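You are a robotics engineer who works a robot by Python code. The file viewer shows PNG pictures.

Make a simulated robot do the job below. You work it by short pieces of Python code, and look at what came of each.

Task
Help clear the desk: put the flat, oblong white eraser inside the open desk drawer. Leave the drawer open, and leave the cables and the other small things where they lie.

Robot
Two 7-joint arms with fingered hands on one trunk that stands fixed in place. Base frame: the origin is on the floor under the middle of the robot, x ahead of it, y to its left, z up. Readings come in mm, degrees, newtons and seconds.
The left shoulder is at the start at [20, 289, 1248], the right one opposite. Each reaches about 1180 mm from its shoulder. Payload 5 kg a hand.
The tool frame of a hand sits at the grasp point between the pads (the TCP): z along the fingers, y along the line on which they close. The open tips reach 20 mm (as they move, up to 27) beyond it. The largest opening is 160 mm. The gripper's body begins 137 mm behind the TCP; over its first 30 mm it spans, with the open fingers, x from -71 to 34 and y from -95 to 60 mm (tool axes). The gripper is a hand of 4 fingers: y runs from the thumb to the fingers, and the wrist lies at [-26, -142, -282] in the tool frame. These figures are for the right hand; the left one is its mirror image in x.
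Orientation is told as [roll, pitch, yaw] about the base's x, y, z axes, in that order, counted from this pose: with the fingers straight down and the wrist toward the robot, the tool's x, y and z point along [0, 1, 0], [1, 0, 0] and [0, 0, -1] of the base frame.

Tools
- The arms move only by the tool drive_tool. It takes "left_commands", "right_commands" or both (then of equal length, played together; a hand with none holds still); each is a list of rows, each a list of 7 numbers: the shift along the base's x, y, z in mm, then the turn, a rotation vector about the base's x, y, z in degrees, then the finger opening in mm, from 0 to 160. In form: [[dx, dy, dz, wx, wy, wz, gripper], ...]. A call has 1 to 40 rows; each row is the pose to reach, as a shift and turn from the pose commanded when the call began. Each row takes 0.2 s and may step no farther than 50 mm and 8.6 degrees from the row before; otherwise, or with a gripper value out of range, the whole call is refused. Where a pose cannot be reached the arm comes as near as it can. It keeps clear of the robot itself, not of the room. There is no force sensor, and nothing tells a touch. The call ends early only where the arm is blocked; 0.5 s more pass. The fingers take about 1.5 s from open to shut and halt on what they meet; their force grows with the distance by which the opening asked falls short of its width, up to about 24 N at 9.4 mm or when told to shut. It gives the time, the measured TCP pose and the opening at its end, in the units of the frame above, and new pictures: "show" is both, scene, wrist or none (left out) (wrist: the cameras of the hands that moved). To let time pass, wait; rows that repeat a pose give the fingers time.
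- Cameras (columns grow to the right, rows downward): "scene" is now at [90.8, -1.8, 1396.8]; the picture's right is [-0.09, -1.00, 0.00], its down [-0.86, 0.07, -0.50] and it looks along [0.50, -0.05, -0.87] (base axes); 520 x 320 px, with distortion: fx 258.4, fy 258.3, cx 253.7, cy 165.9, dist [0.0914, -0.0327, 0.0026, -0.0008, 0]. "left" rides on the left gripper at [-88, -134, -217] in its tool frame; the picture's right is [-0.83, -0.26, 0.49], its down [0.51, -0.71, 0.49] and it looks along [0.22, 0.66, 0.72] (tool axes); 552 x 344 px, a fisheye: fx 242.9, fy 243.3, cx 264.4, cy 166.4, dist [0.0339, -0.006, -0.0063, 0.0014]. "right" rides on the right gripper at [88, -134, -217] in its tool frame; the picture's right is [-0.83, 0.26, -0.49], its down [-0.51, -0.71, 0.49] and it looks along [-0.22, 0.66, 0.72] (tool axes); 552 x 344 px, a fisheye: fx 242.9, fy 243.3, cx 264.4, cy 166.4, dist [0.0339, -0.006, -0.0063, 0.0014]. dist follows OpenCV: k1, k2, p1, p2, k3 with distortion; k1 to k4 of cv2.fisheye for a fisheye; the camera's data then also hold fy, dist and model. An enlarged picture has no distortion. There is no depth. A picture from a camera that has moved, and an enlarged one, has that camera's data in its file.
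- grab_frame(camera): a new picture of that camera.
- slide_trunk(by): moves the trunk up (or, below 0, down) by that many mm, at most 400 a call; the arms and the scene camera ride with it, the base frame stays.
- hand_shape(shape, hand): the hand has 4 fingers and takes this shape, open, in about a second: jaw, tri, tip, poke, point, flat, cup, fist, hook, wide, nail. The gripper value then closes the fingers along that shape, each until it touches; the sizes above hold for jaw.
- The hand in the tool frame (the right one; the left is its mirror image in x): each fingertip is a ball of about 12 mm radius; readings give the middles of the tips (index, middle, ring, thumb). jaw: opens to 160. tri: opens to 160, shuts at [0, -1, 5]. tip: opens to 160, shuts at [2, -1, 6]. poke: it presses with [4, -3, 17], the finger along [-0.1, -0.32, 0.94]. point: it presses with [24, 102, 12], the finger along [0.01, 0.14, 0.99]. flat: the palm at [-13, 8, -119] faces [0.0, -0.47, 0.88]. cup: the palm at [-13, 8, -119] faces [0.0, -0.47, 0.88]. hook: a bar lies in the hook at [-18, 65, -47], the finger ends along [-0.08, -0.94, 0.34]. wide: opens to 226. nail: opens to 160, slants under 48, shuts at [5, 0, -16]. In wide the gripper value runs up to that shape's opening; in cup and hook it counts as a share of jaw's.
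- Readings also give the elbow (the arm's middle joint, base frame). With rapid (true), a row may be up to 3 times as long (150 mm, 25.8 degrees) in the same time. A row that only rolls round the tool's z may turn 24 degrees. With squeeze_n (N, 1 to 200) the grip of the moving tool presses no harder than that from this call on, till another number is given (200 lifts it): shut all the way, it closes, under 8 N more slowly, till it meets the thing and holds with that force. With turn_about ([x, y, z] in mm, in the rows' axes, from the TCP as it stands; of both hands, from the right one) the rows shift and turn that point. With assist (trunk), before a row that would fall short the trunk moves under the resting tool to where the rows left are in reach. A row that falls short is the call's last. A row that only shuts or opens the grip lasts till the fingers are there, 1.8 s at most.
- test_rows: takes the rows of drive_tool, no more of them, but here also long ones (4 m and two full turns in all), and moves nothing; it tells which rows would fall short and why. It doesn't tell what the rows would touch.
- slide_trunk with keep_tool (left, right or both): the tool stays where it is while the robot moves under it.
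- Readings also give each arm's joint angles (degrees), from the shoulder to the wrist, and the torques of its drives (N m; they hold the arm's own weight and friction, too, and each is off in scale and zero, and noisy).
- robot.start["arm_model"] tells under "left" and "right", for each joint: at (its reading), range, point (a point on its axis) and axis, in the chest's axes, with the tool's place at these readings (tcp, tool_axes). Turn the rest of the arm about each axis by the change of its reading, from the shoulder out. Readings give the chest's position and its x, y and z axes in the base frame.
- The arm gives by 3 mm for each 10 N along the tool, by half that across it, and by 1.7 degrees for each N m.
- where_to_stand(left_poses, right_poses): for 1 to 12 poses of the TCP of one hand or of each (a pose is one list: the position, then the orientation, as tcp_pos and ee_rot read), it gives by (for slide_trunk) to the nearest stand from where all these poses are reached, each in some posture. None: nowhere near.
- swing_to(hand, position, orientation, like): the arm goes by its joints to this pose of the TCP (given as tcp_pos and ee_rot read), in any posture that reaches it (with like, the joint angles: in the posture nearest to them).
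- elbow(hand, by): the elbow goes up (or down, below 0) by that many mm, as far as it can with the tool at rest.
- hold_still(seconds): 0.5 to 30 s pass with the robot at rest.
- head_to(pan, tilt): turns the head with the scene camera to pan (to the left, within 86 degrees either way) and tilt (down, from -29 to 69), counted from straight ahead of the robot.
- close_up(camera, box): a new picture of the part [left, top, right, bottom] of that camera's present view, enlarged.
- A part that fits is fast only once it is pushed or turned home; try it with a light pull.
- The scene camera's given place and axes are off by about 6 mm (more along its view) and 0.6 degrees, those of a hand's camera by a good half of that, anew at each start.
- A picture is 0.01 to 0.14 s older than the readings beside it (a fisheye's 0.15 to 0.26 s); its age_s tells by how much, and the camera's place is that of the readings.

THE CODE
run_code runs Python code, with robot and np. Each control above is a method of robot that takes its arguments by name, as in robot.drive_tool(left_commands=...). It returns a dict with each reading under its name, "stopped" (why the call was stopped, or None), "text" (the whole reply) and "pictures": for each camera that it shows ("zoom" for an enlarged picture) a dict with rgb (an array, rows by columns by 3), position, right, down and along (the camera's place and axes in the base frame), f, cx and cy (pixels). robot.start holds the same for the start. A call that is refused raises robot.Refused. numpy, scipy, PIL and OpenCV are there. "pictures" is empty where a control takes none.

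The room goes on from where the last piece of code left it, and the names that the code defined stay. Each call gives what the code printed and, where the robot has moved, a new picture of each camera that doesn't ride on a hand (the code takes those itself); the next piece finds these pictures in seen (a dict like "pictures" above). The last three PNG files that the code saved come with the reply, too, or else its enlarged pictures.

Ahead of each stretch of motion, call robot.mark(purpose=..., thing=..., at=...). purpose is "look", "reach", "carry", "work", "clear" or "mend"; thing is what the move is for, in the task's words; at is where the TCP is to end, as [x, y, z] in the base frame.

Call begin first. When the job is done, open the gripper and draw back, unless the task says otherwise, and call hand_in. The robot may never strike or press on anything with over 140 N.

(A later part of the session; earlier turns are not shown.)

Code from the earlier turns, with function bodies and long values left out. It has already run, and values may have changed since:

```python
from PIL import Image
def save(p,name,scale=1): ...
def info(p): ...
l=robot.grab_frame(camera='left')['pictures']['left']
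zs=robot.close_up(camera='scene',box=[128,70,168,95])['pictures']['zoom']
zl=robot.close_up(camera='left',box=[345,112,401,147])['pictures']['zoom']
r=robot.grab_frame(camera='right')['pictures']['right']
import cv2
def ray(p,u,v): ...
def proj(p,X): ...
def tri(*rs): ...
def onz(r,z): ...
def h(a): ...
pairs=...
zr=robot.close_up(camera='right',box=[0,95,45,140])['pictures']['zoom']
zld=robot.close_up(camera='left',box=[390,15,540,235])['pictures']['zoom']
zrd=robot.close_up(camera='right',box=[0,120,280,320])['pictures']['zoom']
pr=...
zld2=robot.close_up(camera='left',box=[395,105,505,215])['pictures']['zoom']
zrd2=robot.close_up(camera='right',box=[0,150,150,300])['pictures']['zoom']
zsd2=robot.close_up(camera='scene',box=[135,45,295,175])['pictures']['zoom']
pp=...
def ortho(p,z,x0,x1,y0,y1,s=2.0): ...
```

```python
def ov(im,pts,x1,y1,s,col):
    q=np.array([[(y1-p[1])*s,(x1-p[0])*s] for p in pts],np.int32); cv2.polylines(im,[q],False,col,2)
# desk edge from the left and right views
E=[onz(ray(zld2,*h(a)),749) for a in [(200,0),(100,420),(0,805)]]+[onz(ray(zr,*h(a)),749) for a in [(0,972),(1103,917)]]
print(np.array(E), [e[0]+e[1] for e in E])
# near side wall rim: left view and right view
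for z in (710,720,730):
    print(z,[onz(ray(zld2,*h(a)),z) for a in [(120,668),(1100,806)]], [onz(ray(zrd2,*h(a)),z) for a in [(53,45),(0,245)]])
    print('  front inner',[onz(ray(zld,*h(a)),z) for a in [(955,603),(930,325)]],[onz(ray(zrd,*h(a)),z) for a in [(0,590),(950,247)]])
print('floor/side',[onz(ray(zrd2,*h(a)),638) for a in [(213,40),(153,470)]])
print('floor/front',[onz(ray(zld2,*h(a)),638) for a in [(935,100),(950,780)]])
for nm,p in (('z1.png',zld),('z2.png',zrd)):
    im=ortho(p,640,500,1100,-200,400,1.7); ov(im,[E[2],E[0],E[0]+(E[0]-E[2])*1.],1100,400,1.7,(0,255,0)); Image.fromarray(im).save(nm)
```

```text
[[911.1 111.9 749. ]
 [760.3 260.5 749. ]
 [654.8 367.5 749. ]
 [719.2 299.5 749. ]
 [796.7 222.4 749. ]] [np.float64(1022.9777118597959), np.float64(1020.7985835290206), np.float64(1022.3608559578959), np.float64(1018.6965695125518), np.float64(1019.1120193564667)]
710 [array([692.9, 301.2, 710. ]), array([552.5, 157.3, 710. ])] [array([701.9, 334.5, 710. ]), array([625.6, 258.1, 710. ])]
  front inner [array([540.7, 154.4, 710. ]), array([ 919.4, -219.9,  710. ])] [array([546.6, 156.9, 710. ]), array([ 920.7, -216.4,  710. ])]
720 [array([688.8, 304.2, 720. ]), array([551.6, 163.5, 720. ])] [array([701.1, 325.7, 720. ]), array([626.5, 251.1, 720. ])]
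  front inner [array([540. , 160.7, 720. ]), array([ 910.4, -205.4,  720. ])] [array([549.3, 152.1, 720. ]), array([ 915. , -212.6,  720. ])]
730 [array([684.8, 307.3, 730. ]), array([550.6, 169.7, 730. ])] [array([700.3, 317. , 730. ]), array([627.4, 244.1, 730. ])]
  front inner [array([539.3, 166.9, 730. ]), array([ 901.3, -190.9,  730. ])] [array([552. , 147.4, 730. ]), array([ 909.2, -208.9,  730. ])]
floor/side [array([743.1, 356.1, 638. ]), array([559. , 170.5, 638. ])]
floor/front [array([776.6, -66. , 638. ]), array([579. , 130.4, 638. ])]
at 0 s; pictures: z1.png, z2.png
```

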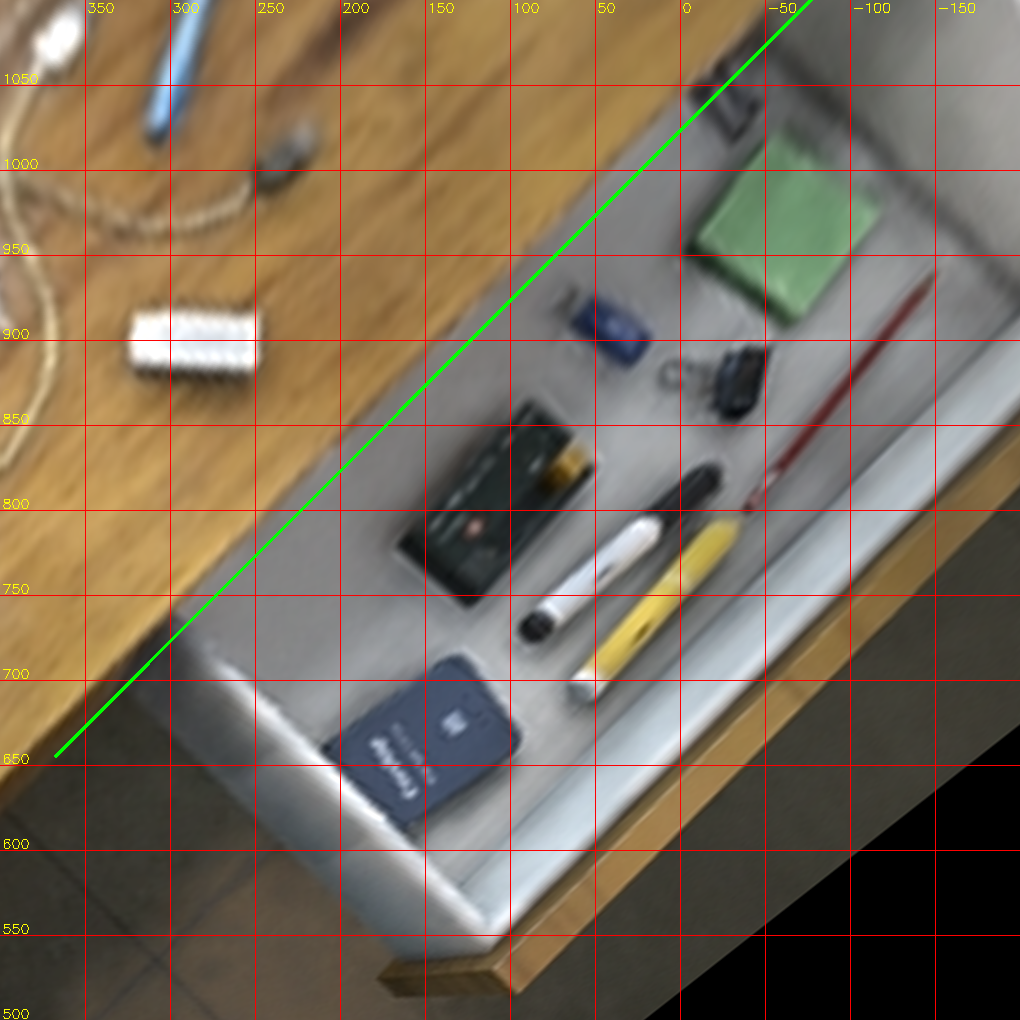

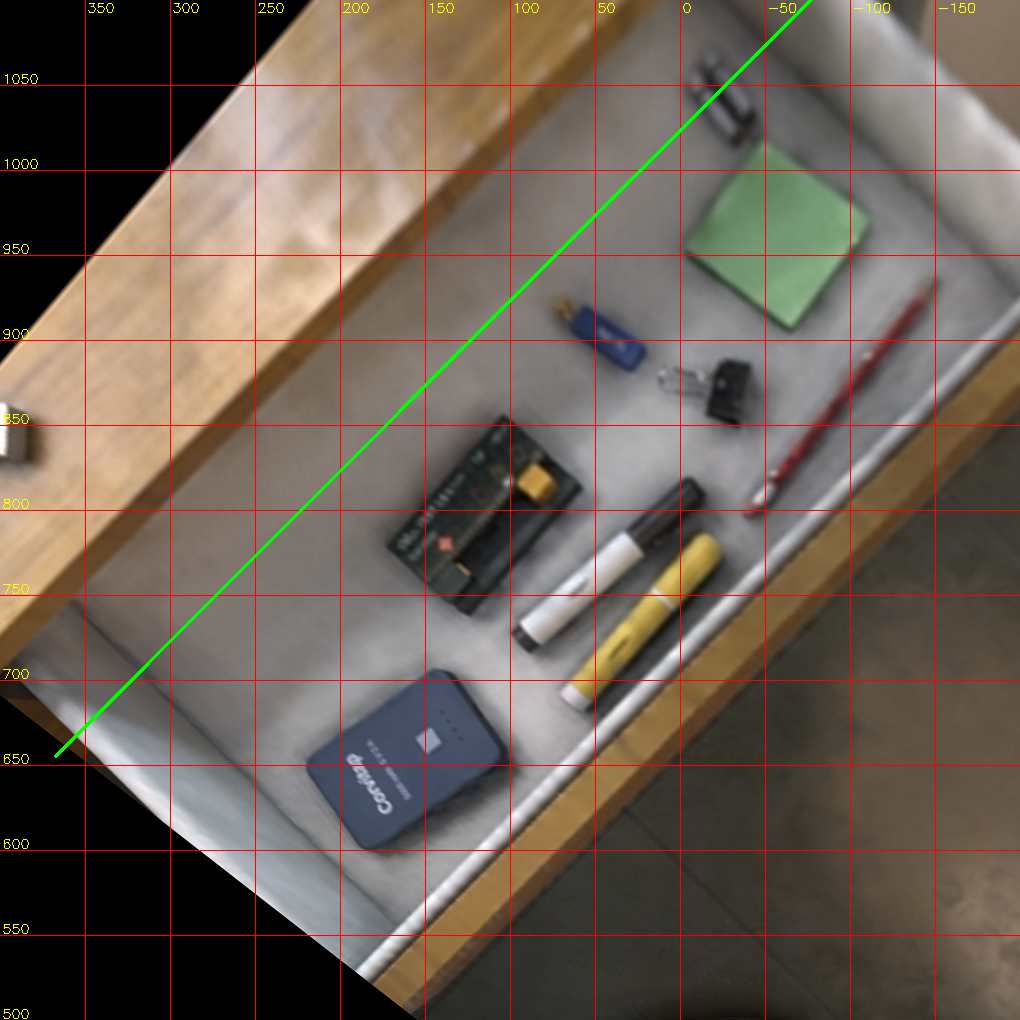

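```python
from scipy.spatial.transform import Rotation as Rot
R0=np.array([[0,1,0],[1,0,0],[0,0,-1.]]).T
def Rtool(e): return Rot.from_euler('xyz',e,degrees=True).as_matrix()@R0
cur=np.array(robot.start['left_tcp_pos']); curR=Rot.from_euler('xyz',robot.start['left_ee_rot'],degrees=True)
def row(p,R,g,c=None,cR=None):
    c=cur if c is None else c; cR=curR if cR is None else cR
    return [*map(float,np.array(p)-c),*map(float,(R*cR.inv()).as_rotvec(degrees=True)),float(g)]
E_=lambda *e: Rot.from_euler('xyz',e,degrees=True)
for nm,Rp in {'-45':E_(0,0,-45),'-45 lean':E_(20,0,-45),'+45':E_(0,0,45),'+45 lean':E_(0,-15,45)}.items():
    rows=[row([808,324,810],E_(0,0,-3),36),row([808,324,745],E_(0,0,-3),36),row([808,324,800],E_(0,0,-3),36),row([722,215,790],Rp,36),row([722,215,636],Rp,36)]
    print(nm,robot.test_rows(left_commands=rows)['text'])
print(Rtool([20,0,-45]))
```

```text
-45 every row is in reach
left fingertips at the last pose, as now bent (base frame): [[777.0, 140.0, 634.0], [799.0, 161.0, 633.0], [820.0, 181.0, 639.0], [655.0, 278.0, 635.0]]
-45 lean every row is in reach
left fingertips at the last pose, as now bent (base frame): [[779.0, 142.0, 630.0], [800.0, 161.0, 640.0], [818.0, 179.0, 655.0], [656.0, 279.0, 636.0]]
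+45 every row is in reach
left fingertips at the last pose, as now bent (base frame): [[793.0, 269.0, 634.0], [772.0, 291.0, 633.0], [752.0, 312.0, 639.0], [655.0, 147.0, 635.0]]
+45 lean every row is in reach
left fingertips at the last pose, as now bent (base frame): [[791.0, 268.0, 657.0], [771.0, 290.0, 657.0], [750.0, 310.0, 663.0], [658.0, 150.0, 611.0]]
[[ 0.7  0.7  0.2]
 [ 0.7 -0.7  0.2]
 [ 0.3 -0.  -0.9]]
at 0 s; pictures: scene
```

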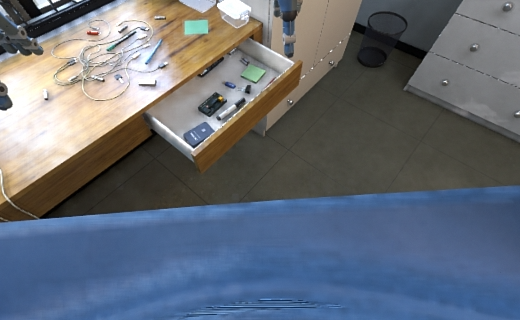

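```python
def ease(t): return 0.5-0.5*np.cos(np.pi*t)
cmd_p=cur.copy(); cmd_R=curR
def go(ps,Rs,gs,**kw):
    global cmd_p,cmd_R,last
    rows=[row(p,R,g,cmd_p,cmd_R) for p,R,g in zip(ps,Rs,gs)]
    last=robot.drive_tool(left_commands=rows,**kw)
    cmd_p=np.array(ps[-1],float); cmd_R=Rs[-1]
    print(last['stopped'],{k:last[k] for k in last if k.startswith('left_')})
    return last
def slerp(Ra,Rb,t): return Rot.from_rotvec((Rb*Ra.inv()).as_rotvec()*t)*Ra
robot.mark(purpose='reach',thing='white eraser',at=[808,324,745])
o=robot.hand_shape(shape='nail',hand='left'); print(o['text'])
tgt=np.array([808,324,800.]); Rg=E_(0,0,-3)
n=11; ts=[(i+1)/n for i in range(n)]
ps=[]
for t in ts:
    p=cur+(tgt-cur)*ease(t); p[2]=cur[2]+(tgt[2]-cur[2])*ease(t**1.3); ps.append(p)
o=go(ps,[slerp(curR,Rg,ease(t)) for t in ts],[160+(36-160)*min(1,t*1.15) for t in ts])
l1=robot.grab_frame(camera='left')['pictures']['left']; save(l1,'z1.png',2)
r1=robot.grab_frame(camera='right')['pictures']['right']; save(r1,'z2.png',2)
zs1=robot.close_up(camera='scene',box=[60,0,220,110])['pictures']['zoom']; save(zs1,'z3.png',2)
```

```text
time_s: 0.9
left_tcp_pos: [642.5, 528.9, 948.7]
left_ee_rot: [-0.1, 0.1, 0.2]
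left_finger_gap: 150.4
left_shape: nail
left_fingertips: [[-0.3, 90.6, 3.7], [15.6, -4.1, -66.0], [45.0, -10.9, -83.8], [0.4, -93.1, 3.1]]
left_joint angles: [150.9, 31.7, -14.4, 112.1, -29.6, 2.6, -4.8]
left_joint torques: [22.68, -20.6, 7.14, -18.21, 0.44, 2.67, 0.13]
left_elbow: [234.9, 529.4, 1564.7]
right_tcp_pos: [799.1, -139.3, 935.8]
right_ee_rot: [-0.1, 0.1, 0.2]
right_finger_gap: 159.5
right_shape: jaw
right_fingertips: [[10.8, 90.3, 5.0], [-18.9, 91.7, 5.7], [-47.9, 92.8, -0.6], [-0.2, -92.6, 2.7]]
right_joint angles: [133.3, -16.6, -1.4, 93.6, 56.5, -3.9, -40.2]
right_joint torques: [46.49, 12.14, -5.26, -17.28, 0.08, 1.85, 1.56]
right_elbow: [357.5, -161.2, 1516.5]
trunk travel left (down, up): [-250.0, 440.0]
chest position: [9.4, 3.8, 1248.2]
chest axes: [[1.0, 0.0, -0.0076], [0.0, 1.0, -0.0029], [0.0076, 0.0029, 1.0]]
head pan, tilt: [-4.9, 59.5]
None {'left_tcp_pos': [807.2, 322.1, 803.2], 'left_ee_rot': [0.3, -0.3, -3.0], 'left_finger_gap': 35.8, 'left_shape': 'nail', 'left_fingertips': [[-4.9, 29.6, -15.3], [16.3, -6.1, -74.2], [45.0, -11.7, -86.5], [-2.4, -31.5, -16.5]], 'left_joint angles': [119.3, 8.0, 0.4, 90.2, -15.7, 8.7, 4.9], 'left_joint torques': [35.14, -1.2, -0.11, -19.91, 0.47, 2.47, 0.36], 'left_elbow': [424.9, 354.1, 1433.2]}
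at 4 s; pictures: scene, z1.png, z2.png, z3.png
```

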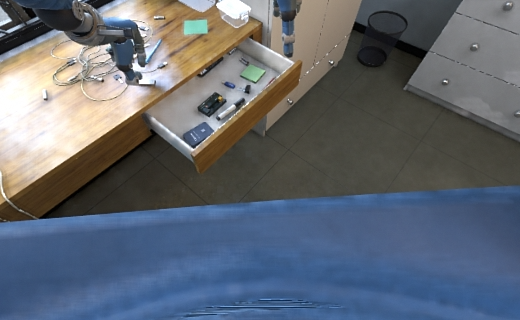

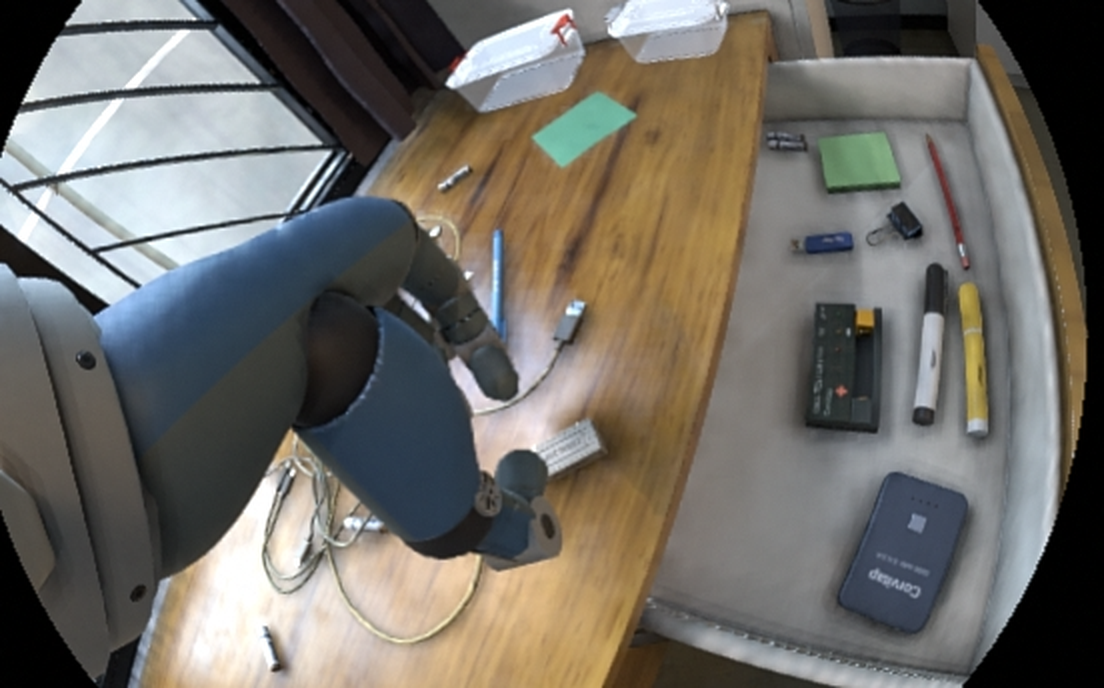

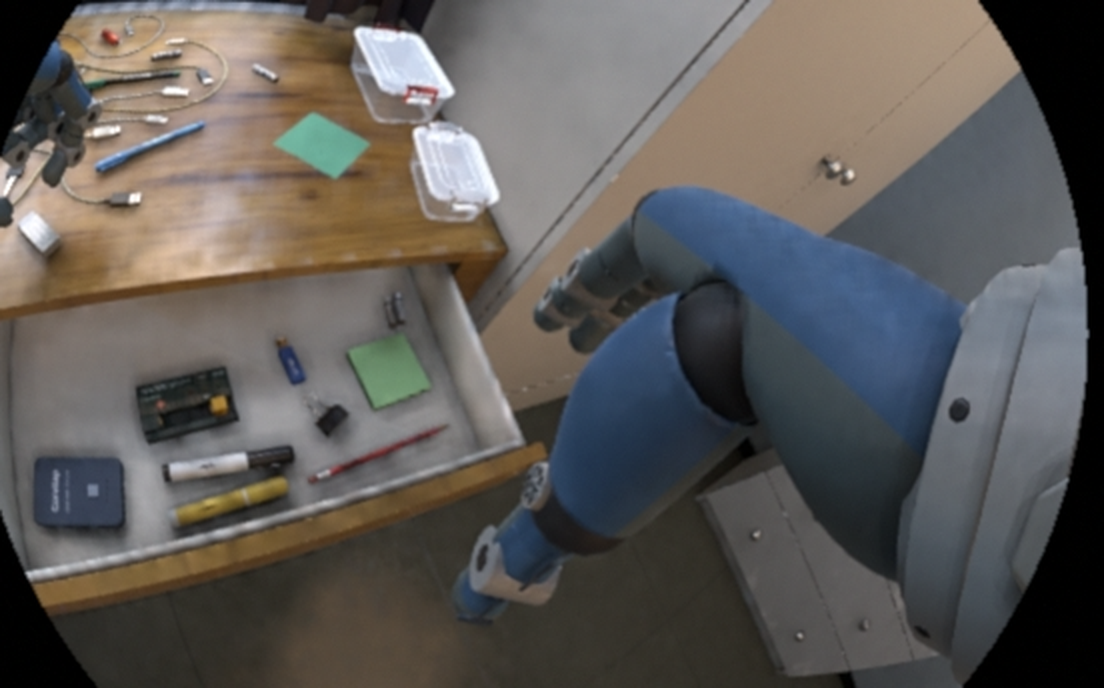

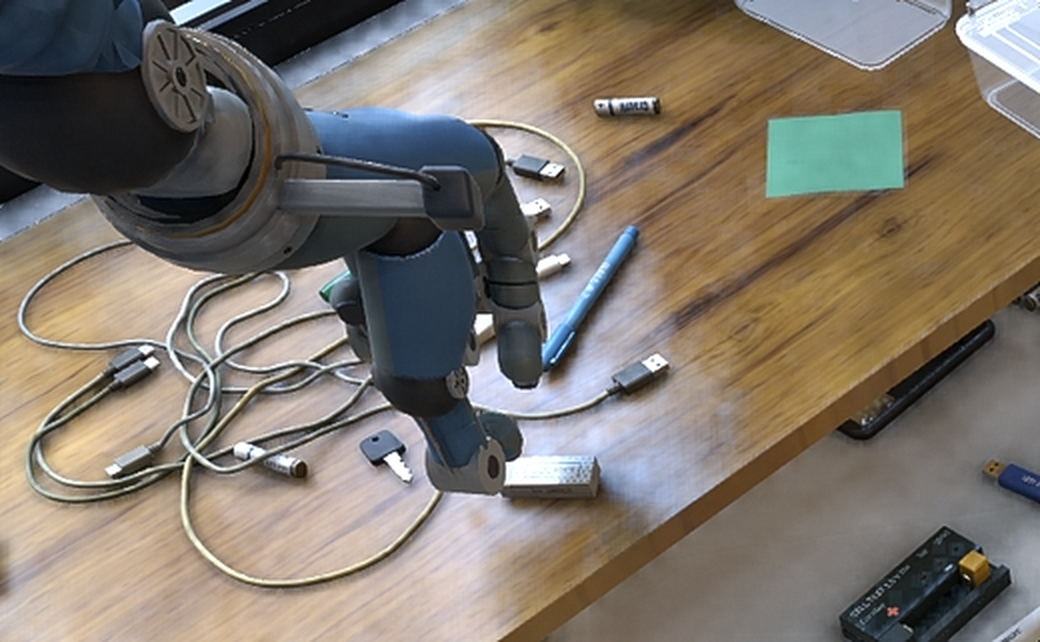

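```python
zl1=robot.close_up(camera='left',box=[225,165,325,290])['pictures']['zoom']; print(info(zl1)); save(zl1,'z1.png',2)
zr1=robot.close_up(camera='right',box=[0,20,70,135])['pictures']['zoom']; print(info(zr1)); save(zr1,'z2.png',2)
zl1b=robot.close_up(camera='left',box=[262,200,312,245])['pictures']['zoom']; print(info(zl1b)); save(zl1b,'z3.png',2)
```

```text
{'position': [666.5, 240.9, 1019.9], 'right': [-0.3, -0.817, -0.492], 'down': [-0.678, 0.545, -0.492], 'along': [0.671, 0.186, -0.718], 'f': 970.3, 'cx': 227.9, 'cy': 5.4, 'age_s': 0.205}
{'position': [665.7, -51.1, 1152.6], 'right': [0.262, -0.832, 0.488], 'down': [-0.708, -0.509, -0.488], 'along': [0.655, -0.218, -0.723], 'f': 278.5, 'cx': 597.2, 'cy': 597.2, 'age_s': 0.239}
{'position': [666.5, 240.9, 1019.9], 'right': [-0.3, -0.817, -0.492], 'down': [-0.678, 0.545, -0.492], 'along': [0.671, 0.186, -0.718], 'f': 2059.2, 'cx': 75.9, 'cy': -215.1, 'age_s': 0.205}
at 4 s; pictures: z1.png, z2.png, z3.png
```

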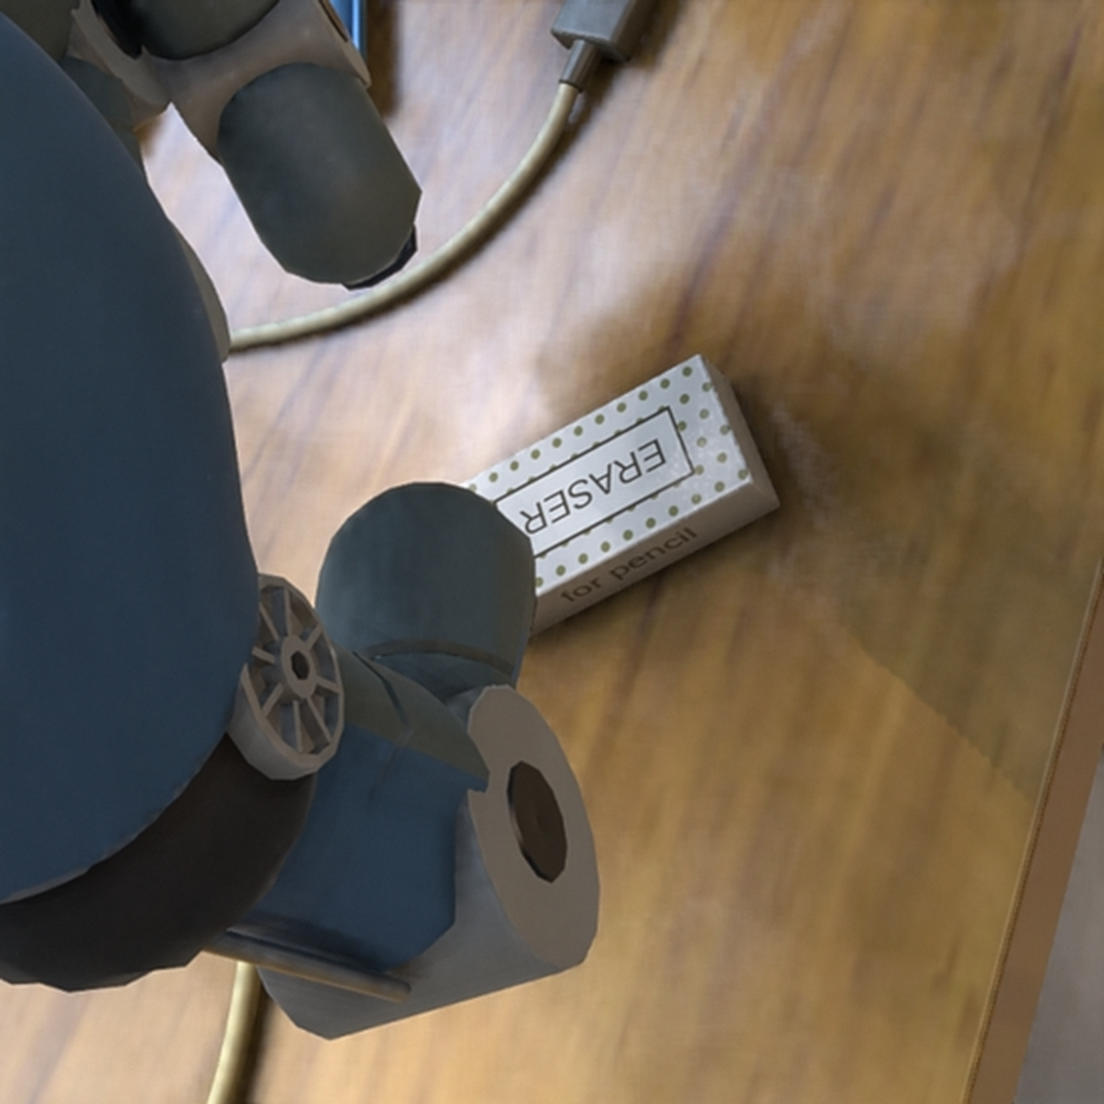

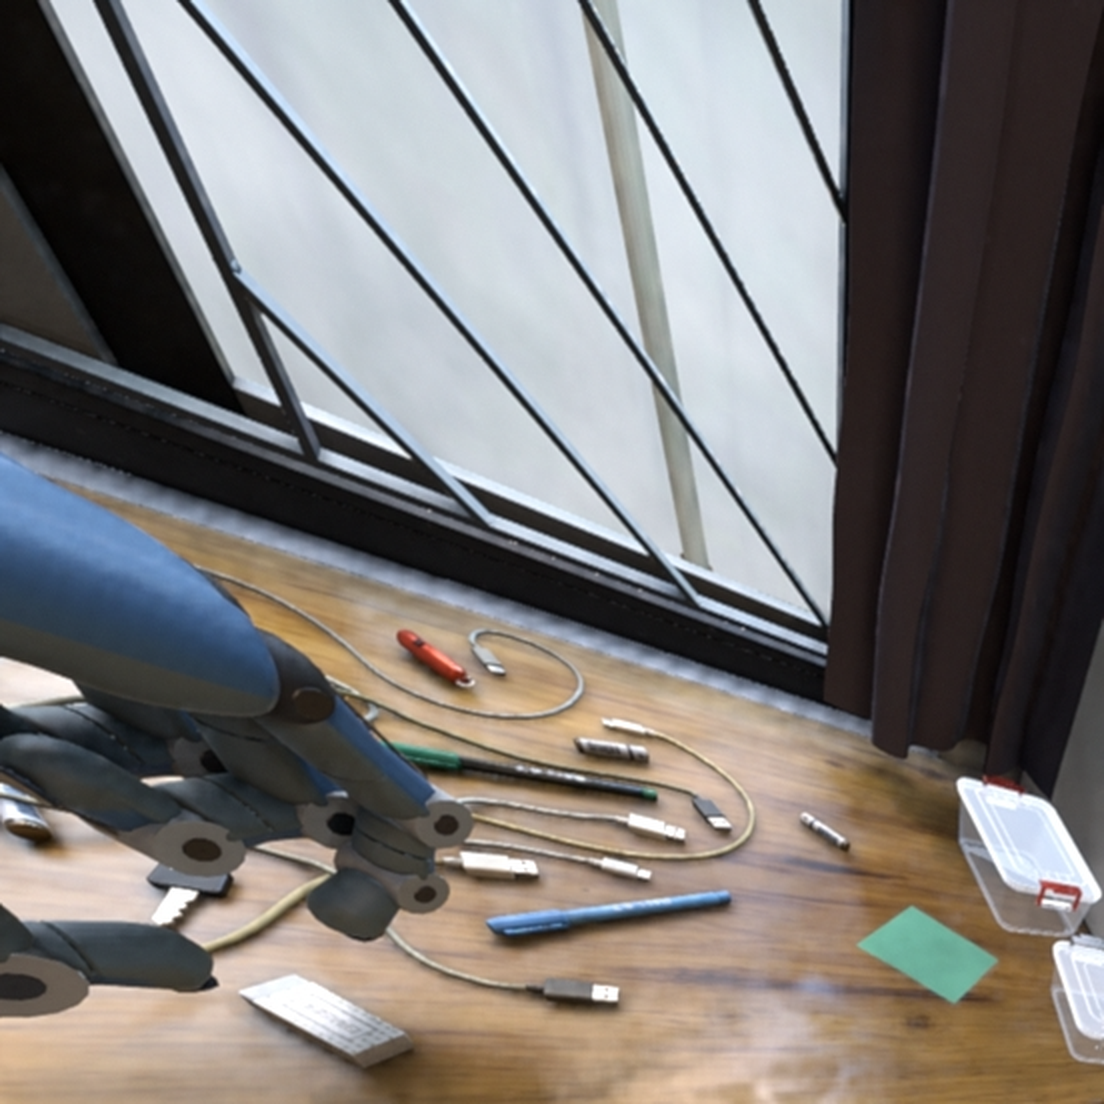

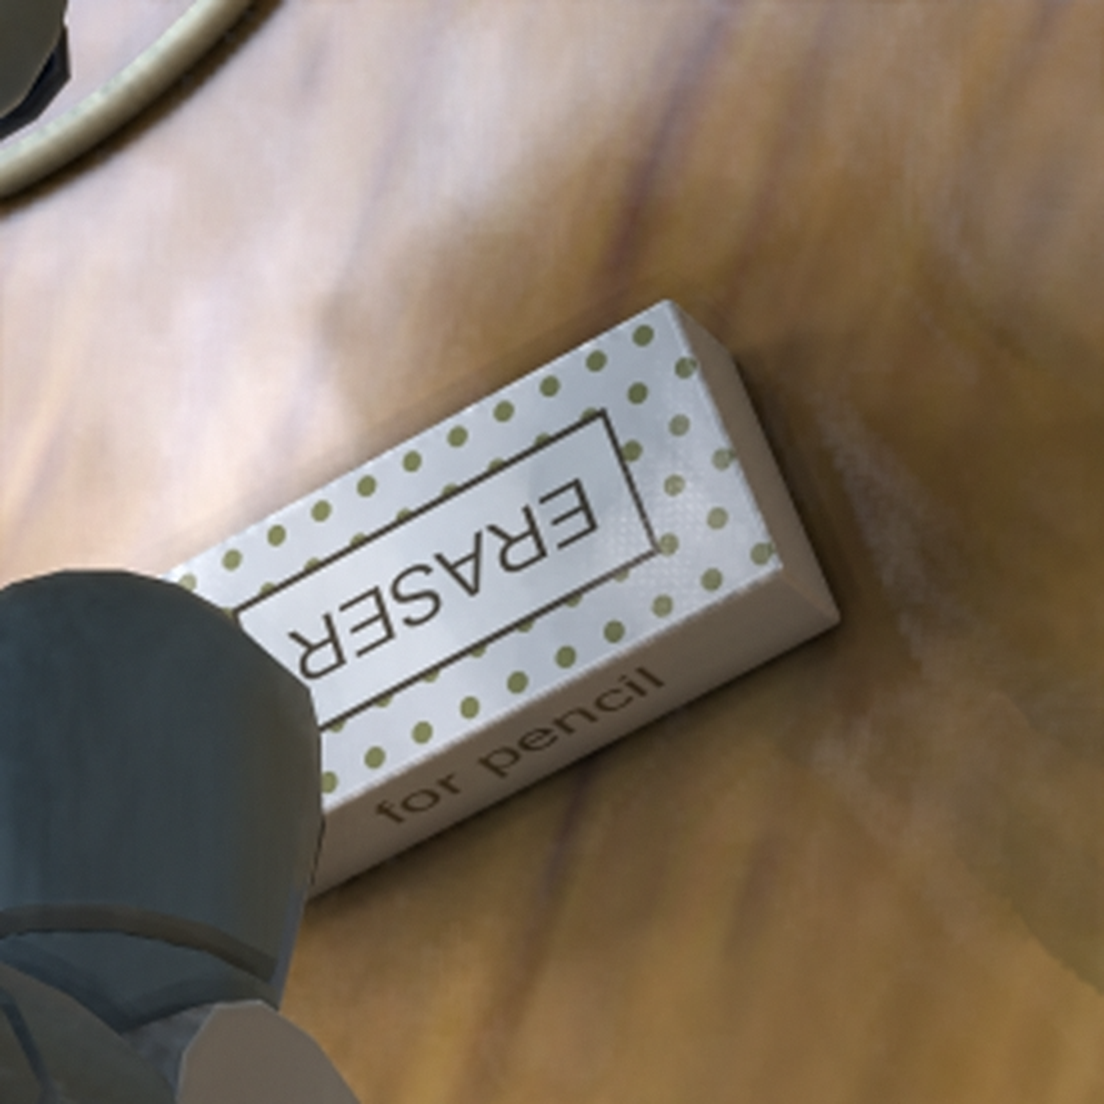

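```python
for k,c in {'far-right top':(668,299),'near-right top':(780,567),'near-right bottom':(840,621)}.items():
    a,b=pairs[k]
    print(k,'L0L1',*tri(ray(zl,*h(b)),ray(zl1b,*h(c))),'L1R',*tri(ray(zl1b,*h(c)),ray(zr,*h(pr[k]))),'all',*tri(ray(zl,*h(b)),ray(zl1b,*h(c)),ray(zr,*h(pr[k]))))
for b,c in [((627,461),(603,411)),((677,519),(657,550)),((381,590),(236,610))]:
    print('label',*tri(ray(zl,*h(b)),ray(zl1b,*h(c))))
st=robot.grab_frame(camera='left'); print(st['text'])
tp=np.array(last['left_tcp_pos']); Rt=Rtool(last['left_ee_rot'])
tool=lambda X: Rt.T@(X-tp)
for k,(a,b) in {'index nail':((385,272),None),'thumb joint':((537,820),(22,986))}.items():
    if b: X,e=tri(ray(zl1,*h(a)),ray(zr1,*h(b))); print(k,X,e,tool(X))
# intersect right-camera rays with planes of tool x
def onx(rr,x):
    o,d=rr; o=tool(o); d=Rt.T@d; return o+d*(x-o[0])/d[0]
for k,(b,x) in {'thumb joint':((22,986),-15),'thumb nail':((216,983),-3),'index dip':((424,893),-18),'index pip':((444,824),-20),'index mcp':((305,703),-25),'mid pip':((340,823),8),'mid dip':((201,849),5),'index tip low':((365,939),-5)}.items():
    print(k,onx(ray(zr1,*h(b)),x))
for t in last['left_fingertips']:
    X=tp+Rt@np.array(t); print(t,X,proj(zl1,X)*2,proj(zr1,X)*2)
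```

```text
far-right top L0L1 [816.9 293.8 764.1] [0.9, 0.9] L1R [819.7 294.9 756.9] [2.2, 2.2] all [818.5 293.1 760. ] [0.8, 2.5, 2.4]
near-right top L0L1 [794.7 294.8 764.6] [0.8, 0.8] L1R [797.6 296.3 755.9] [2.1, 2.1] all [796.3 294.  759.9] [1.0, 2.5, 2.5]
near-right bottom L0L1 [794.4 294.9 753.9] [0.6, 0.6] L1R [797.5 296.5 745.1] [1.7, 1.7] all [796.2 294.1 749.2] [1.0, 2.2, 2.1]
label [811.6 301.5 764.6] [1.0, 1.0]
label [800.4 302.1 764.6] [0.8, 0.8]
label [812.8 332.3 765.3] [1.0, 1.0]
taken
thumb joint [747.2 323.5 813.2] [1.5, 1.5] [ -1.7 -60.  -10.3]
thumb joint [-15.  -63.3 -21.4]
thumb nail [ -3.  -21.5  10.7]
index dip [-18.   56.6 -19.1]
index pip [-20.   77.1 -52.7]
index mcp [ -25.    51.  -112.5]
mid pip [  8.   54.6 -39.3]
mid dip [  5.    8.2 -41.5]
index tip low [-5.  31.1  8.6]
[-4.9, 29.6, -15.3] [836.4 315.6 818.6] [363.9 185.6] [331.6 899.8]
[16.3, -6.1, -74.2] [801.6 338.3 877.5] [ -4.  301.7] [ 34.5 754.9]
[45.0, -11.7, -86.5] [797.4 367.2 889.9] [-288.3  428.7] [-135.8  658.5]
[-2.4, -31.5, -16.5] [775.5 321.3 819.5] [457.9 584. ] [127.2 942.4]
at 4 s; pictures: none, as the robot has not moved
```

```python
zl1d=robot.close_up(camera='left',box=[385,110,500,315])['pictures']['zoom']; print(info(zl1d)); save(zl1d,'z1.png',2)
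zs1b=robot.close_up(camera='scene',box=[105,40,175,90])['pictures']['zoom']; print(info(zs1b)); save(zs1b,'z2.png',2)
zr1b=robot.close_up(camera='right',box=[0,75,42,130])['pictures']['zoom']; print(info(zr1b)); save(zr1b,'z3.png',2)
for t in last['left_fingertips']:
    X=tp+Rt@np.array(t); print(t,X,proj(zs1b,X)*2,proj(zr1b,X)*2)
```

```text
{'position': [666.5, 240.9, 1019.9], 'right': [-0.3, -0.817, -0.492], 'down': [-0.678, 0.545, -0.492], 'along': [0.671, 0.186, -0.718], 'f': 382.8, 'cx': -162.1, 'cy': 131.1, 'age_s': 0.205}
{'position': [92.4, -4.1, 1396.7], 'right': [-0.086, -0.996, 0.002], 'down': [-0.863, 0.073, -0.499], 'along': [0.497, -0.045, -0.866], 'f': 1683.0, 'cx': 979.9, 'cy': 802.6, 'age_s': 0.026}
{'position': [665.7, -51.1, 1152.6], 'right': [0.262, -0.832, 0.488], 'down': [-0.708, -0.509, -0.488], 'along': [0.655, -0.218, -0.723], 'f': 284.8, 'cx': 610.7, 'cy': 610.7, 'age_s': 0.239}
[-4.9, 29.6, -15.3] [836.4 315.6 818.6] [452.4 307.7] [339.  920.1]
[16.3, -6.1, -74.2] [801.6 338.3 877.5] [236.1 203.6] [ 35.2 772. ]
[45.0, -11.7, -86.5] [797.4 367.2 889.9] [ 81.  175.9] [-138.9  673.4]
[-2.4, -31.5, -16.5] [775.5 321.3 819.5] [393.4 472.7] [130.1 963.7]
at 4 s; pictures: z1.png, z2.png, z3.png
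```

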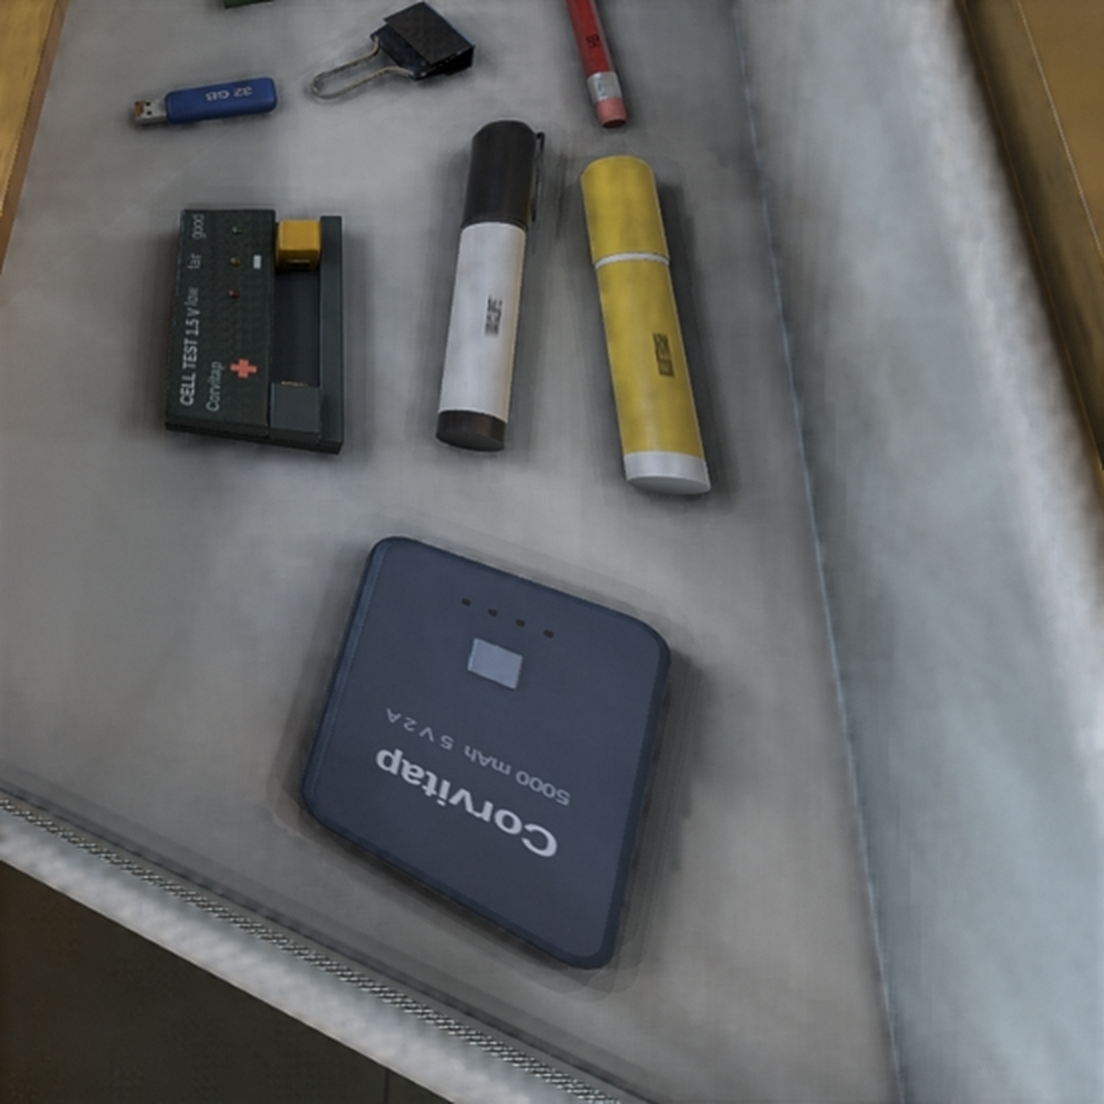

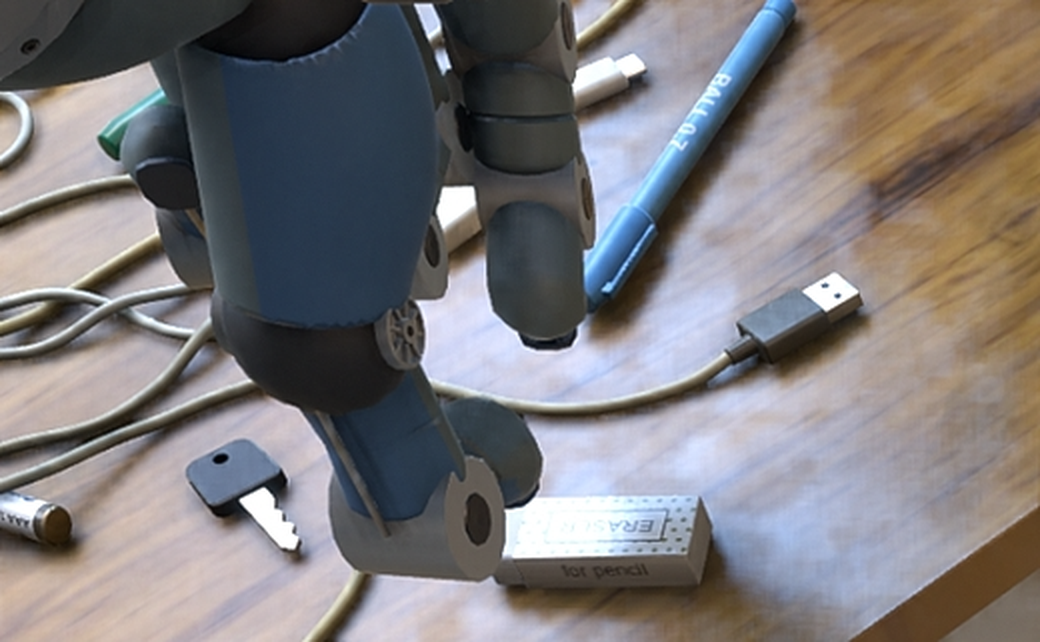

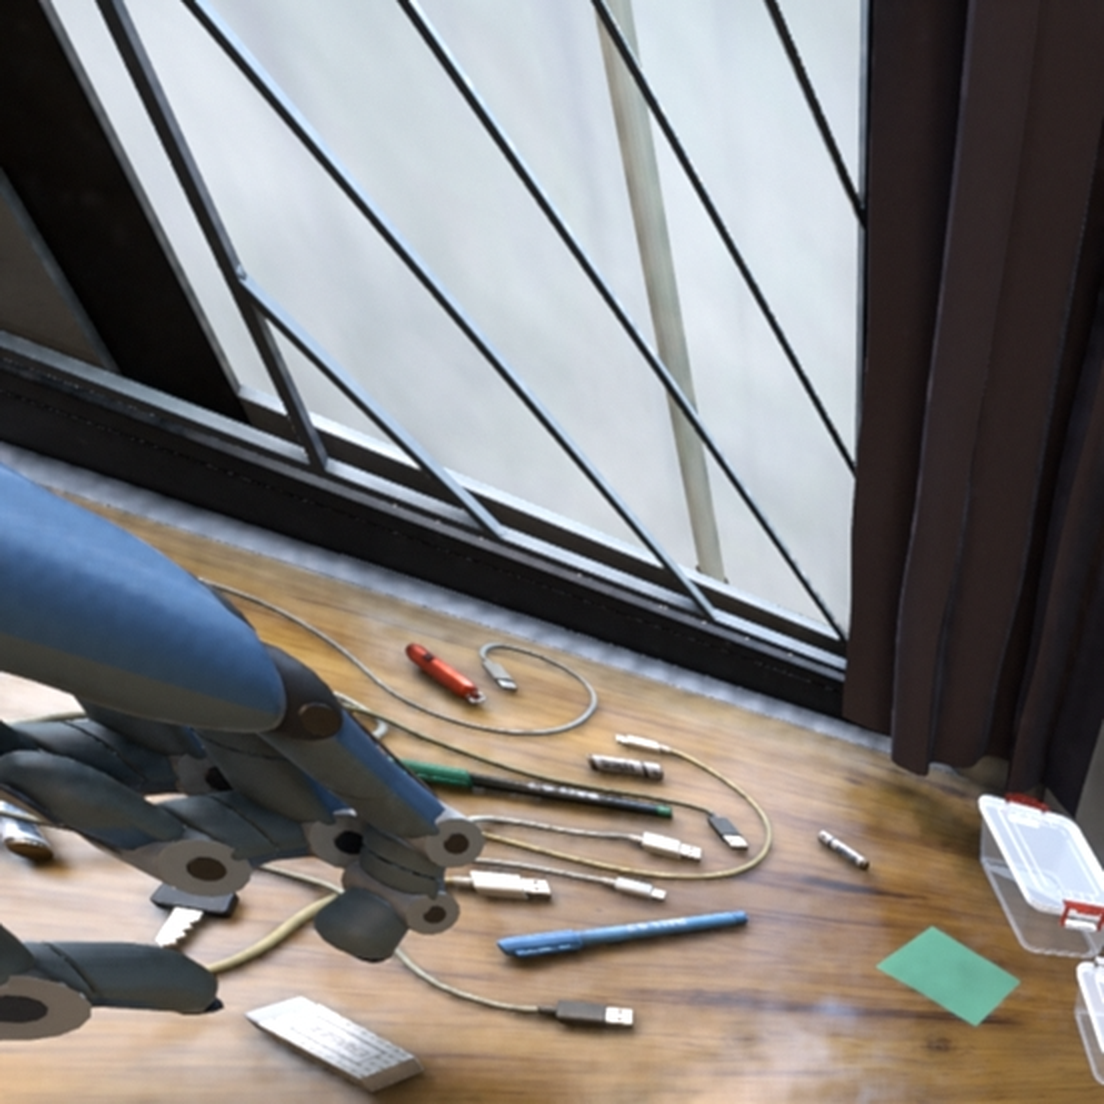

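```python
from scipy.optimize import least_squares
obs=[] # name, cam, picture, pixel, sigma(px of the 2x picture)
for k,(a,b) in pairs.items():
    obs+= [(k,'S',zs,a,5),(k,'L',zl,b,5)]
for k,c in pr.items(): obs.append((k,'R',zr,c,4))
for k,c in {'far-right top':(668,299),'near-right top':(780,567),'near-right bottom':(840,621)}.items(): obs.append((k,'L',zl1b,c,6))
for k,(a,b,c) in pp.items():
    if k in('plus','pb button','usb tip','tester corner bottom','pencil end'):
        obs+=[(k,'L',zld2,a,3),(k,'R',zrd2,b,3)]
        if c: obs.append((k,'S',zsd2,c,2))
for k,c in {'plus':(244,369),'pb button':(496,663),'usb tip':(135,112),'tester corner bottom':(338,453),'pencil end':(613,118)}.items(): obs.append((k,'L',zl1d,c,2.5))
obs+=[('tj','L',zl1,(537,820),4),('tj','R',zr1,(22,986),4),('tj','S',zs1b,(477,518),4),('tw','L',zl1,(300,664),4),('tw','S',zs1b,(409,331),4),('inail','L',zl1,(385,274),8),('inail','S',zs1b,(548,347),6),('inail','R',zr1b,(378,960),6)]
names=sorted({o[0] for o in obs})
X0={k:tri(*[ray(o[2],*h(o[3])) for o in obs if o[0]==k])[0] for k in names}
def adj(p,e):
    q=dict(p); A=np.array([p['right'],p['down'],p['along']]).T
    U,_,Vt=np.linalg.svd(A); A=U@Vt
    B=A@Rot.from_rotvec(np.radians(e[:3])).as_matrix()
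    q['position']=np.array(p['position'])+A@e[3:]; q['right'],q['down'],q['along']=B.T
    return q
sig={'S':[.6]*3+[6,6,9],'L':[.35]*3+[3.3,3.3,4],'R':[.35]*3+[3.3,3.3,4]}
def unpack(x): return {c:x[6*i:6*i+6] for i,c in enumerate('SLR')},{k:x[18+3*i:21+3*i] for i,k in enumerate(names)}
def res(x):
    e,P=unpack(x); out=[e[c]/sig[c] for c in 'SLR']
    for k,c,p,uv,s_ in obs: out.append((proj(adj(p,e[c]),P[k])-h(uv))*2/s_)
    return np.concatenate(out)
sol=least_squares(res,np.concatenate([np.zeros(18)]+[X0[k] for k in names]))
ce,P=unpack(sol.x); cov=np.linalg.inv(sol.jac.T@sol.jac); sd=np.sqrt(np.diag(cov))
print(sol.cost*2,len(sol.fun)-len(sol.x)); print({c:np.round(v,2).tolist() for c,v in ce.items()})
for i,k in enumerate(names): print(k,P[k],sd[18+3*i:21+3*i],tool(P[k]))
for t in (last['left_fingertips'][0],last['left_fingertips'][3]):
    X=tp+Rt@np.array(t); print(t,proj(adj(zl1,ce['L']),X)*2,proj(adj(zs1b,ce['S']),X)*2,proj(adj(zr1b,ce['R']),X)*2)
```

```text
18.995865784565655 56
{'S': [0.12, -0.7, -0.75, -3.73, 3.72, 0.03], 'L': [0.41, 0.31, -0.33, 2.96, -1.12, -0.2], 'R': [0.14, -0.02, 0.04, -0.28, -2.03, -1.11]}
far sleeve top [817.3 332.4 769.1] [3.1 3.  3.2] [10.6  9.3 34.2]
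far-left top [816.8 340.5 767.9] [3.1 3.  3.2] [18.7  8.5 35.4]
far-right top [815.3 287.3 768.9] [3.1 2.9 3.3] [-34.6   9.7  34.2]
inail [841.1 320.4 795.1] [3.8 3.3 4.1] [ 0.1 33.9  8.2]
near sleeve bottom [795.4 333.7 758.4] [3.2 3.  3.4] [ 10.8 -12.6  44.8]
near sleeve top [795.4 333.7 768.6] [3.2 2.9 3.3] [ 10.8 -12.5  34.6]
near-left top [796.6 341.7 767.6] [3.1 3.  3.2] [ 18.8 -11.8  35.6]
near-right bottom [793.5 288.2 758.4] [3.1 2.9 3.3] [-34.8 -12.2  44.6]
near-right top [793.6 288.2 768.7] [3.  2.9 3.2] [-34.8 -12.   34.3]
pb button [666.5 140.1 668.7] [2.9 2.8 4. ] [-189.8 -131.7  132.9]
pencil end [795.9 -38.2 657.8] [3.4 3.5 5.6] [-361.2    6.8  143.6]
plus [775.4 129.5 670.4] [3.2 2.8 4.3] [-194.7  -22.3  131.6]
tester corner bottom [737.9 122.5 654.1] [3.1 2.8 4.3] [-203.7  -59.6  147.8]
tj [744.1 313.4 825.8] [3.  2.9 3.1] [-11.9 -62.4 -23. ]
tw [742.9 307.3 881.3] [3.3 3.  3.8] [-17.7 -63.  -78.6]
usb tip [915.5  70.1 656.4] [3.9 2.9 4.9] [-246.8  120.5  146.1]
[-4.9, 29.6, -15.3] [331.1 206.9] [534.1 289. ] [344.7 928. ]
[-2.4, -31.5, -16.5] [419. 608.] [474.1 451.9] [137.8 972.4]
at 4 s; pictures: none, as the robot has not moved
```

```python
A=lambda p,c: adj(p,ce[c])
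for k,(b,x) in {'thumb joint':((23,1008),-12),'thumb nail':((222,1004),-3),'thumb joint low':((50,1037),-12),'index dip':((434,914),-18),'index pip':((455,843),-20),'index mcp':((316,718),-25),'mid pip':((348,842),6),'mid dip':((205,869),4),'index tip low':((378,960),-5)}.items():
    print(k,onx(ray(A(zr1b,'R'),*h(b)),x))
for k,(a,b) in {'index dip':((586,197),(434,914)),'index pip':((566,28),(455,843)),'mid dip':((433,247),(205,869))}.items():
    X,e=tri(ray(A(zs1b,'S'),*h(a)),ray(A(zr1b,'R'),*h(b))); print(k,tool(X),e)
print('inail L',onx(ray(A(zl1,'L'),*h((385,274))),-5),'S',onx(ray(A(zs1b,'S'),*h((548,347))),-5))
uv=lambda X: np.array([(X[0]-X[1])/2**.5,(X[0]+X[1])/2**.5,X[2]])
zd=758; zf=653
print('edge',[uv(onz(ray(A(zld2,'L'),*h(a)),zd)) for a in [(200,0),(100,420),(0,805)]],[uv(onz(ray(A(zr,'R'),*h(a)),zd)) for a in [(0,972),(1103,917)]],uv(onz(ray(A(zl1,'L'),*h((1030,830))),zd)))
print('floor/side',[uv(onz(ray(A(zrd2,'R'),*h(a)),zf)) for a in [(213,40),(153,470)]],[uv(onz(ray(A(zl1d,'L'),*h(a)),zf)) for a in [(0,780),(620,1090)]])
print('floor/front',[uv(onz(ray(A(zld2,'L'),*h(a)),zf)) for a in [(935,100),(950,780)]],[uv(onz(ray(A(zl1d,'L'),*h(a)),zf)) for a in [(740,60),(895,1050)]])
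for z in (715,725,735):
    print(z,'rim',[uv(onz(ray(A(zld2,'L'),*h(a)),z)) for a in [(120,668),(1100,806)]], [uv(onz(ray(A(zrd2,'R'),*h(a)),z)) for a in [(53,45),(0,245)]],[uv(onz(ray(A(zl1d,'L'),*h(a)),z)) for a in [(0,803),(600,1100)]])
print('pb',[uv(onz(ray(A(zl1d,'L'),*h(a)),667)) for a in [(375,540),(303,800),(670,650),(600,968)]])
print('tester',[uv(onz(ray(A(zl1d,'L'),*h(a)),zf)) for a in [(166,430),(338,453)]])
```

```text
thumb joint [-12.  -62.1 -22.8]
thumb nail [ -3.  -20.6   5.9]
thumb joint low [-12.  -64.2  -9.4]
index dip [-18.   56.4 -23.1]
index pip [-20.   77.1 -56.7]
index mcp [ -25.    52.  -116.5]
mid pip [  6.   53.6 -45. ]
mid dip [  4.    7.7 -46.1]
index tip low [-5.  32.8  4.7]
index dip [-14.8  58.  -20.6] [0.3, 0.3]
index pip [-17.8  78.3 -55. ] [0.1, 0.1]
mid dip [  4.9   8.  -45.4] [0.1, 0.1]
inail L [-5.  23.8 -3.3] S [-5.  23.2 -2.7]
edge [array([565.3, 718.1, 758. ]), array([354.6, 716.7, 758. ]), array([206.3, 717.9, 758. ])] [array([299.7, 717.8, 758. ]), array([407.2, 718.2, 758. ])] [326.5 719.3 758. ]
floor/side [array([278.8, 771.3, 653. ]), array([280.3, 516.2, 653. ])] [array([281.3, 698.4, 653. ]), array([278.5, 545.2, 653. ])]
floor/front [array([592.5, 500.4, 653. ]), array([317.7, 501.1, 653. ])] [array([620.5, 501.5, 653. ]), array([312.7, 501.1, 653. ])]
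715 rim [array([281.8, 698.4, 715. ]), array([284.3, 498.7, 715. ])] [array([260.8, 733.3, 715. ]), array([261. , 625.9, 715. ])] [array([279. , 687.1, 715. ]), array([279.1, 564.1, 715. ])]
725 rim [array([276.7, 697.7, 725. ]), array([279.1, 502.4, 725. ])] [array([266.4, 726.5, 725. ]), array([266.6, 621.5, 725. ])] [array([279.8, 685.5, 725. ]), array([279.9, 566.6, 725. ])]
735 rim [array([271.5, 697. , 735. ]), array([273.9, 506.2, 735. ])] [array([272. , 719.7, 735. ]), array([272.2, 617.2, 735. ])] [array([280.6, 684. , 735. ]), array([280.7, 569. , 735. ])]
pb [array([401.7, 598.5, 667. ]), array([314.7, 612.2, 667. ]), array([389.8, 534.9, 667. ]), array([303.6, 551.2, 667. ])]
tester [array([431.4, 663.4, 653. ]), array([435.4, 608.5, 653. ])]
at 4 s; pictures: none, as the robot has not moved
```

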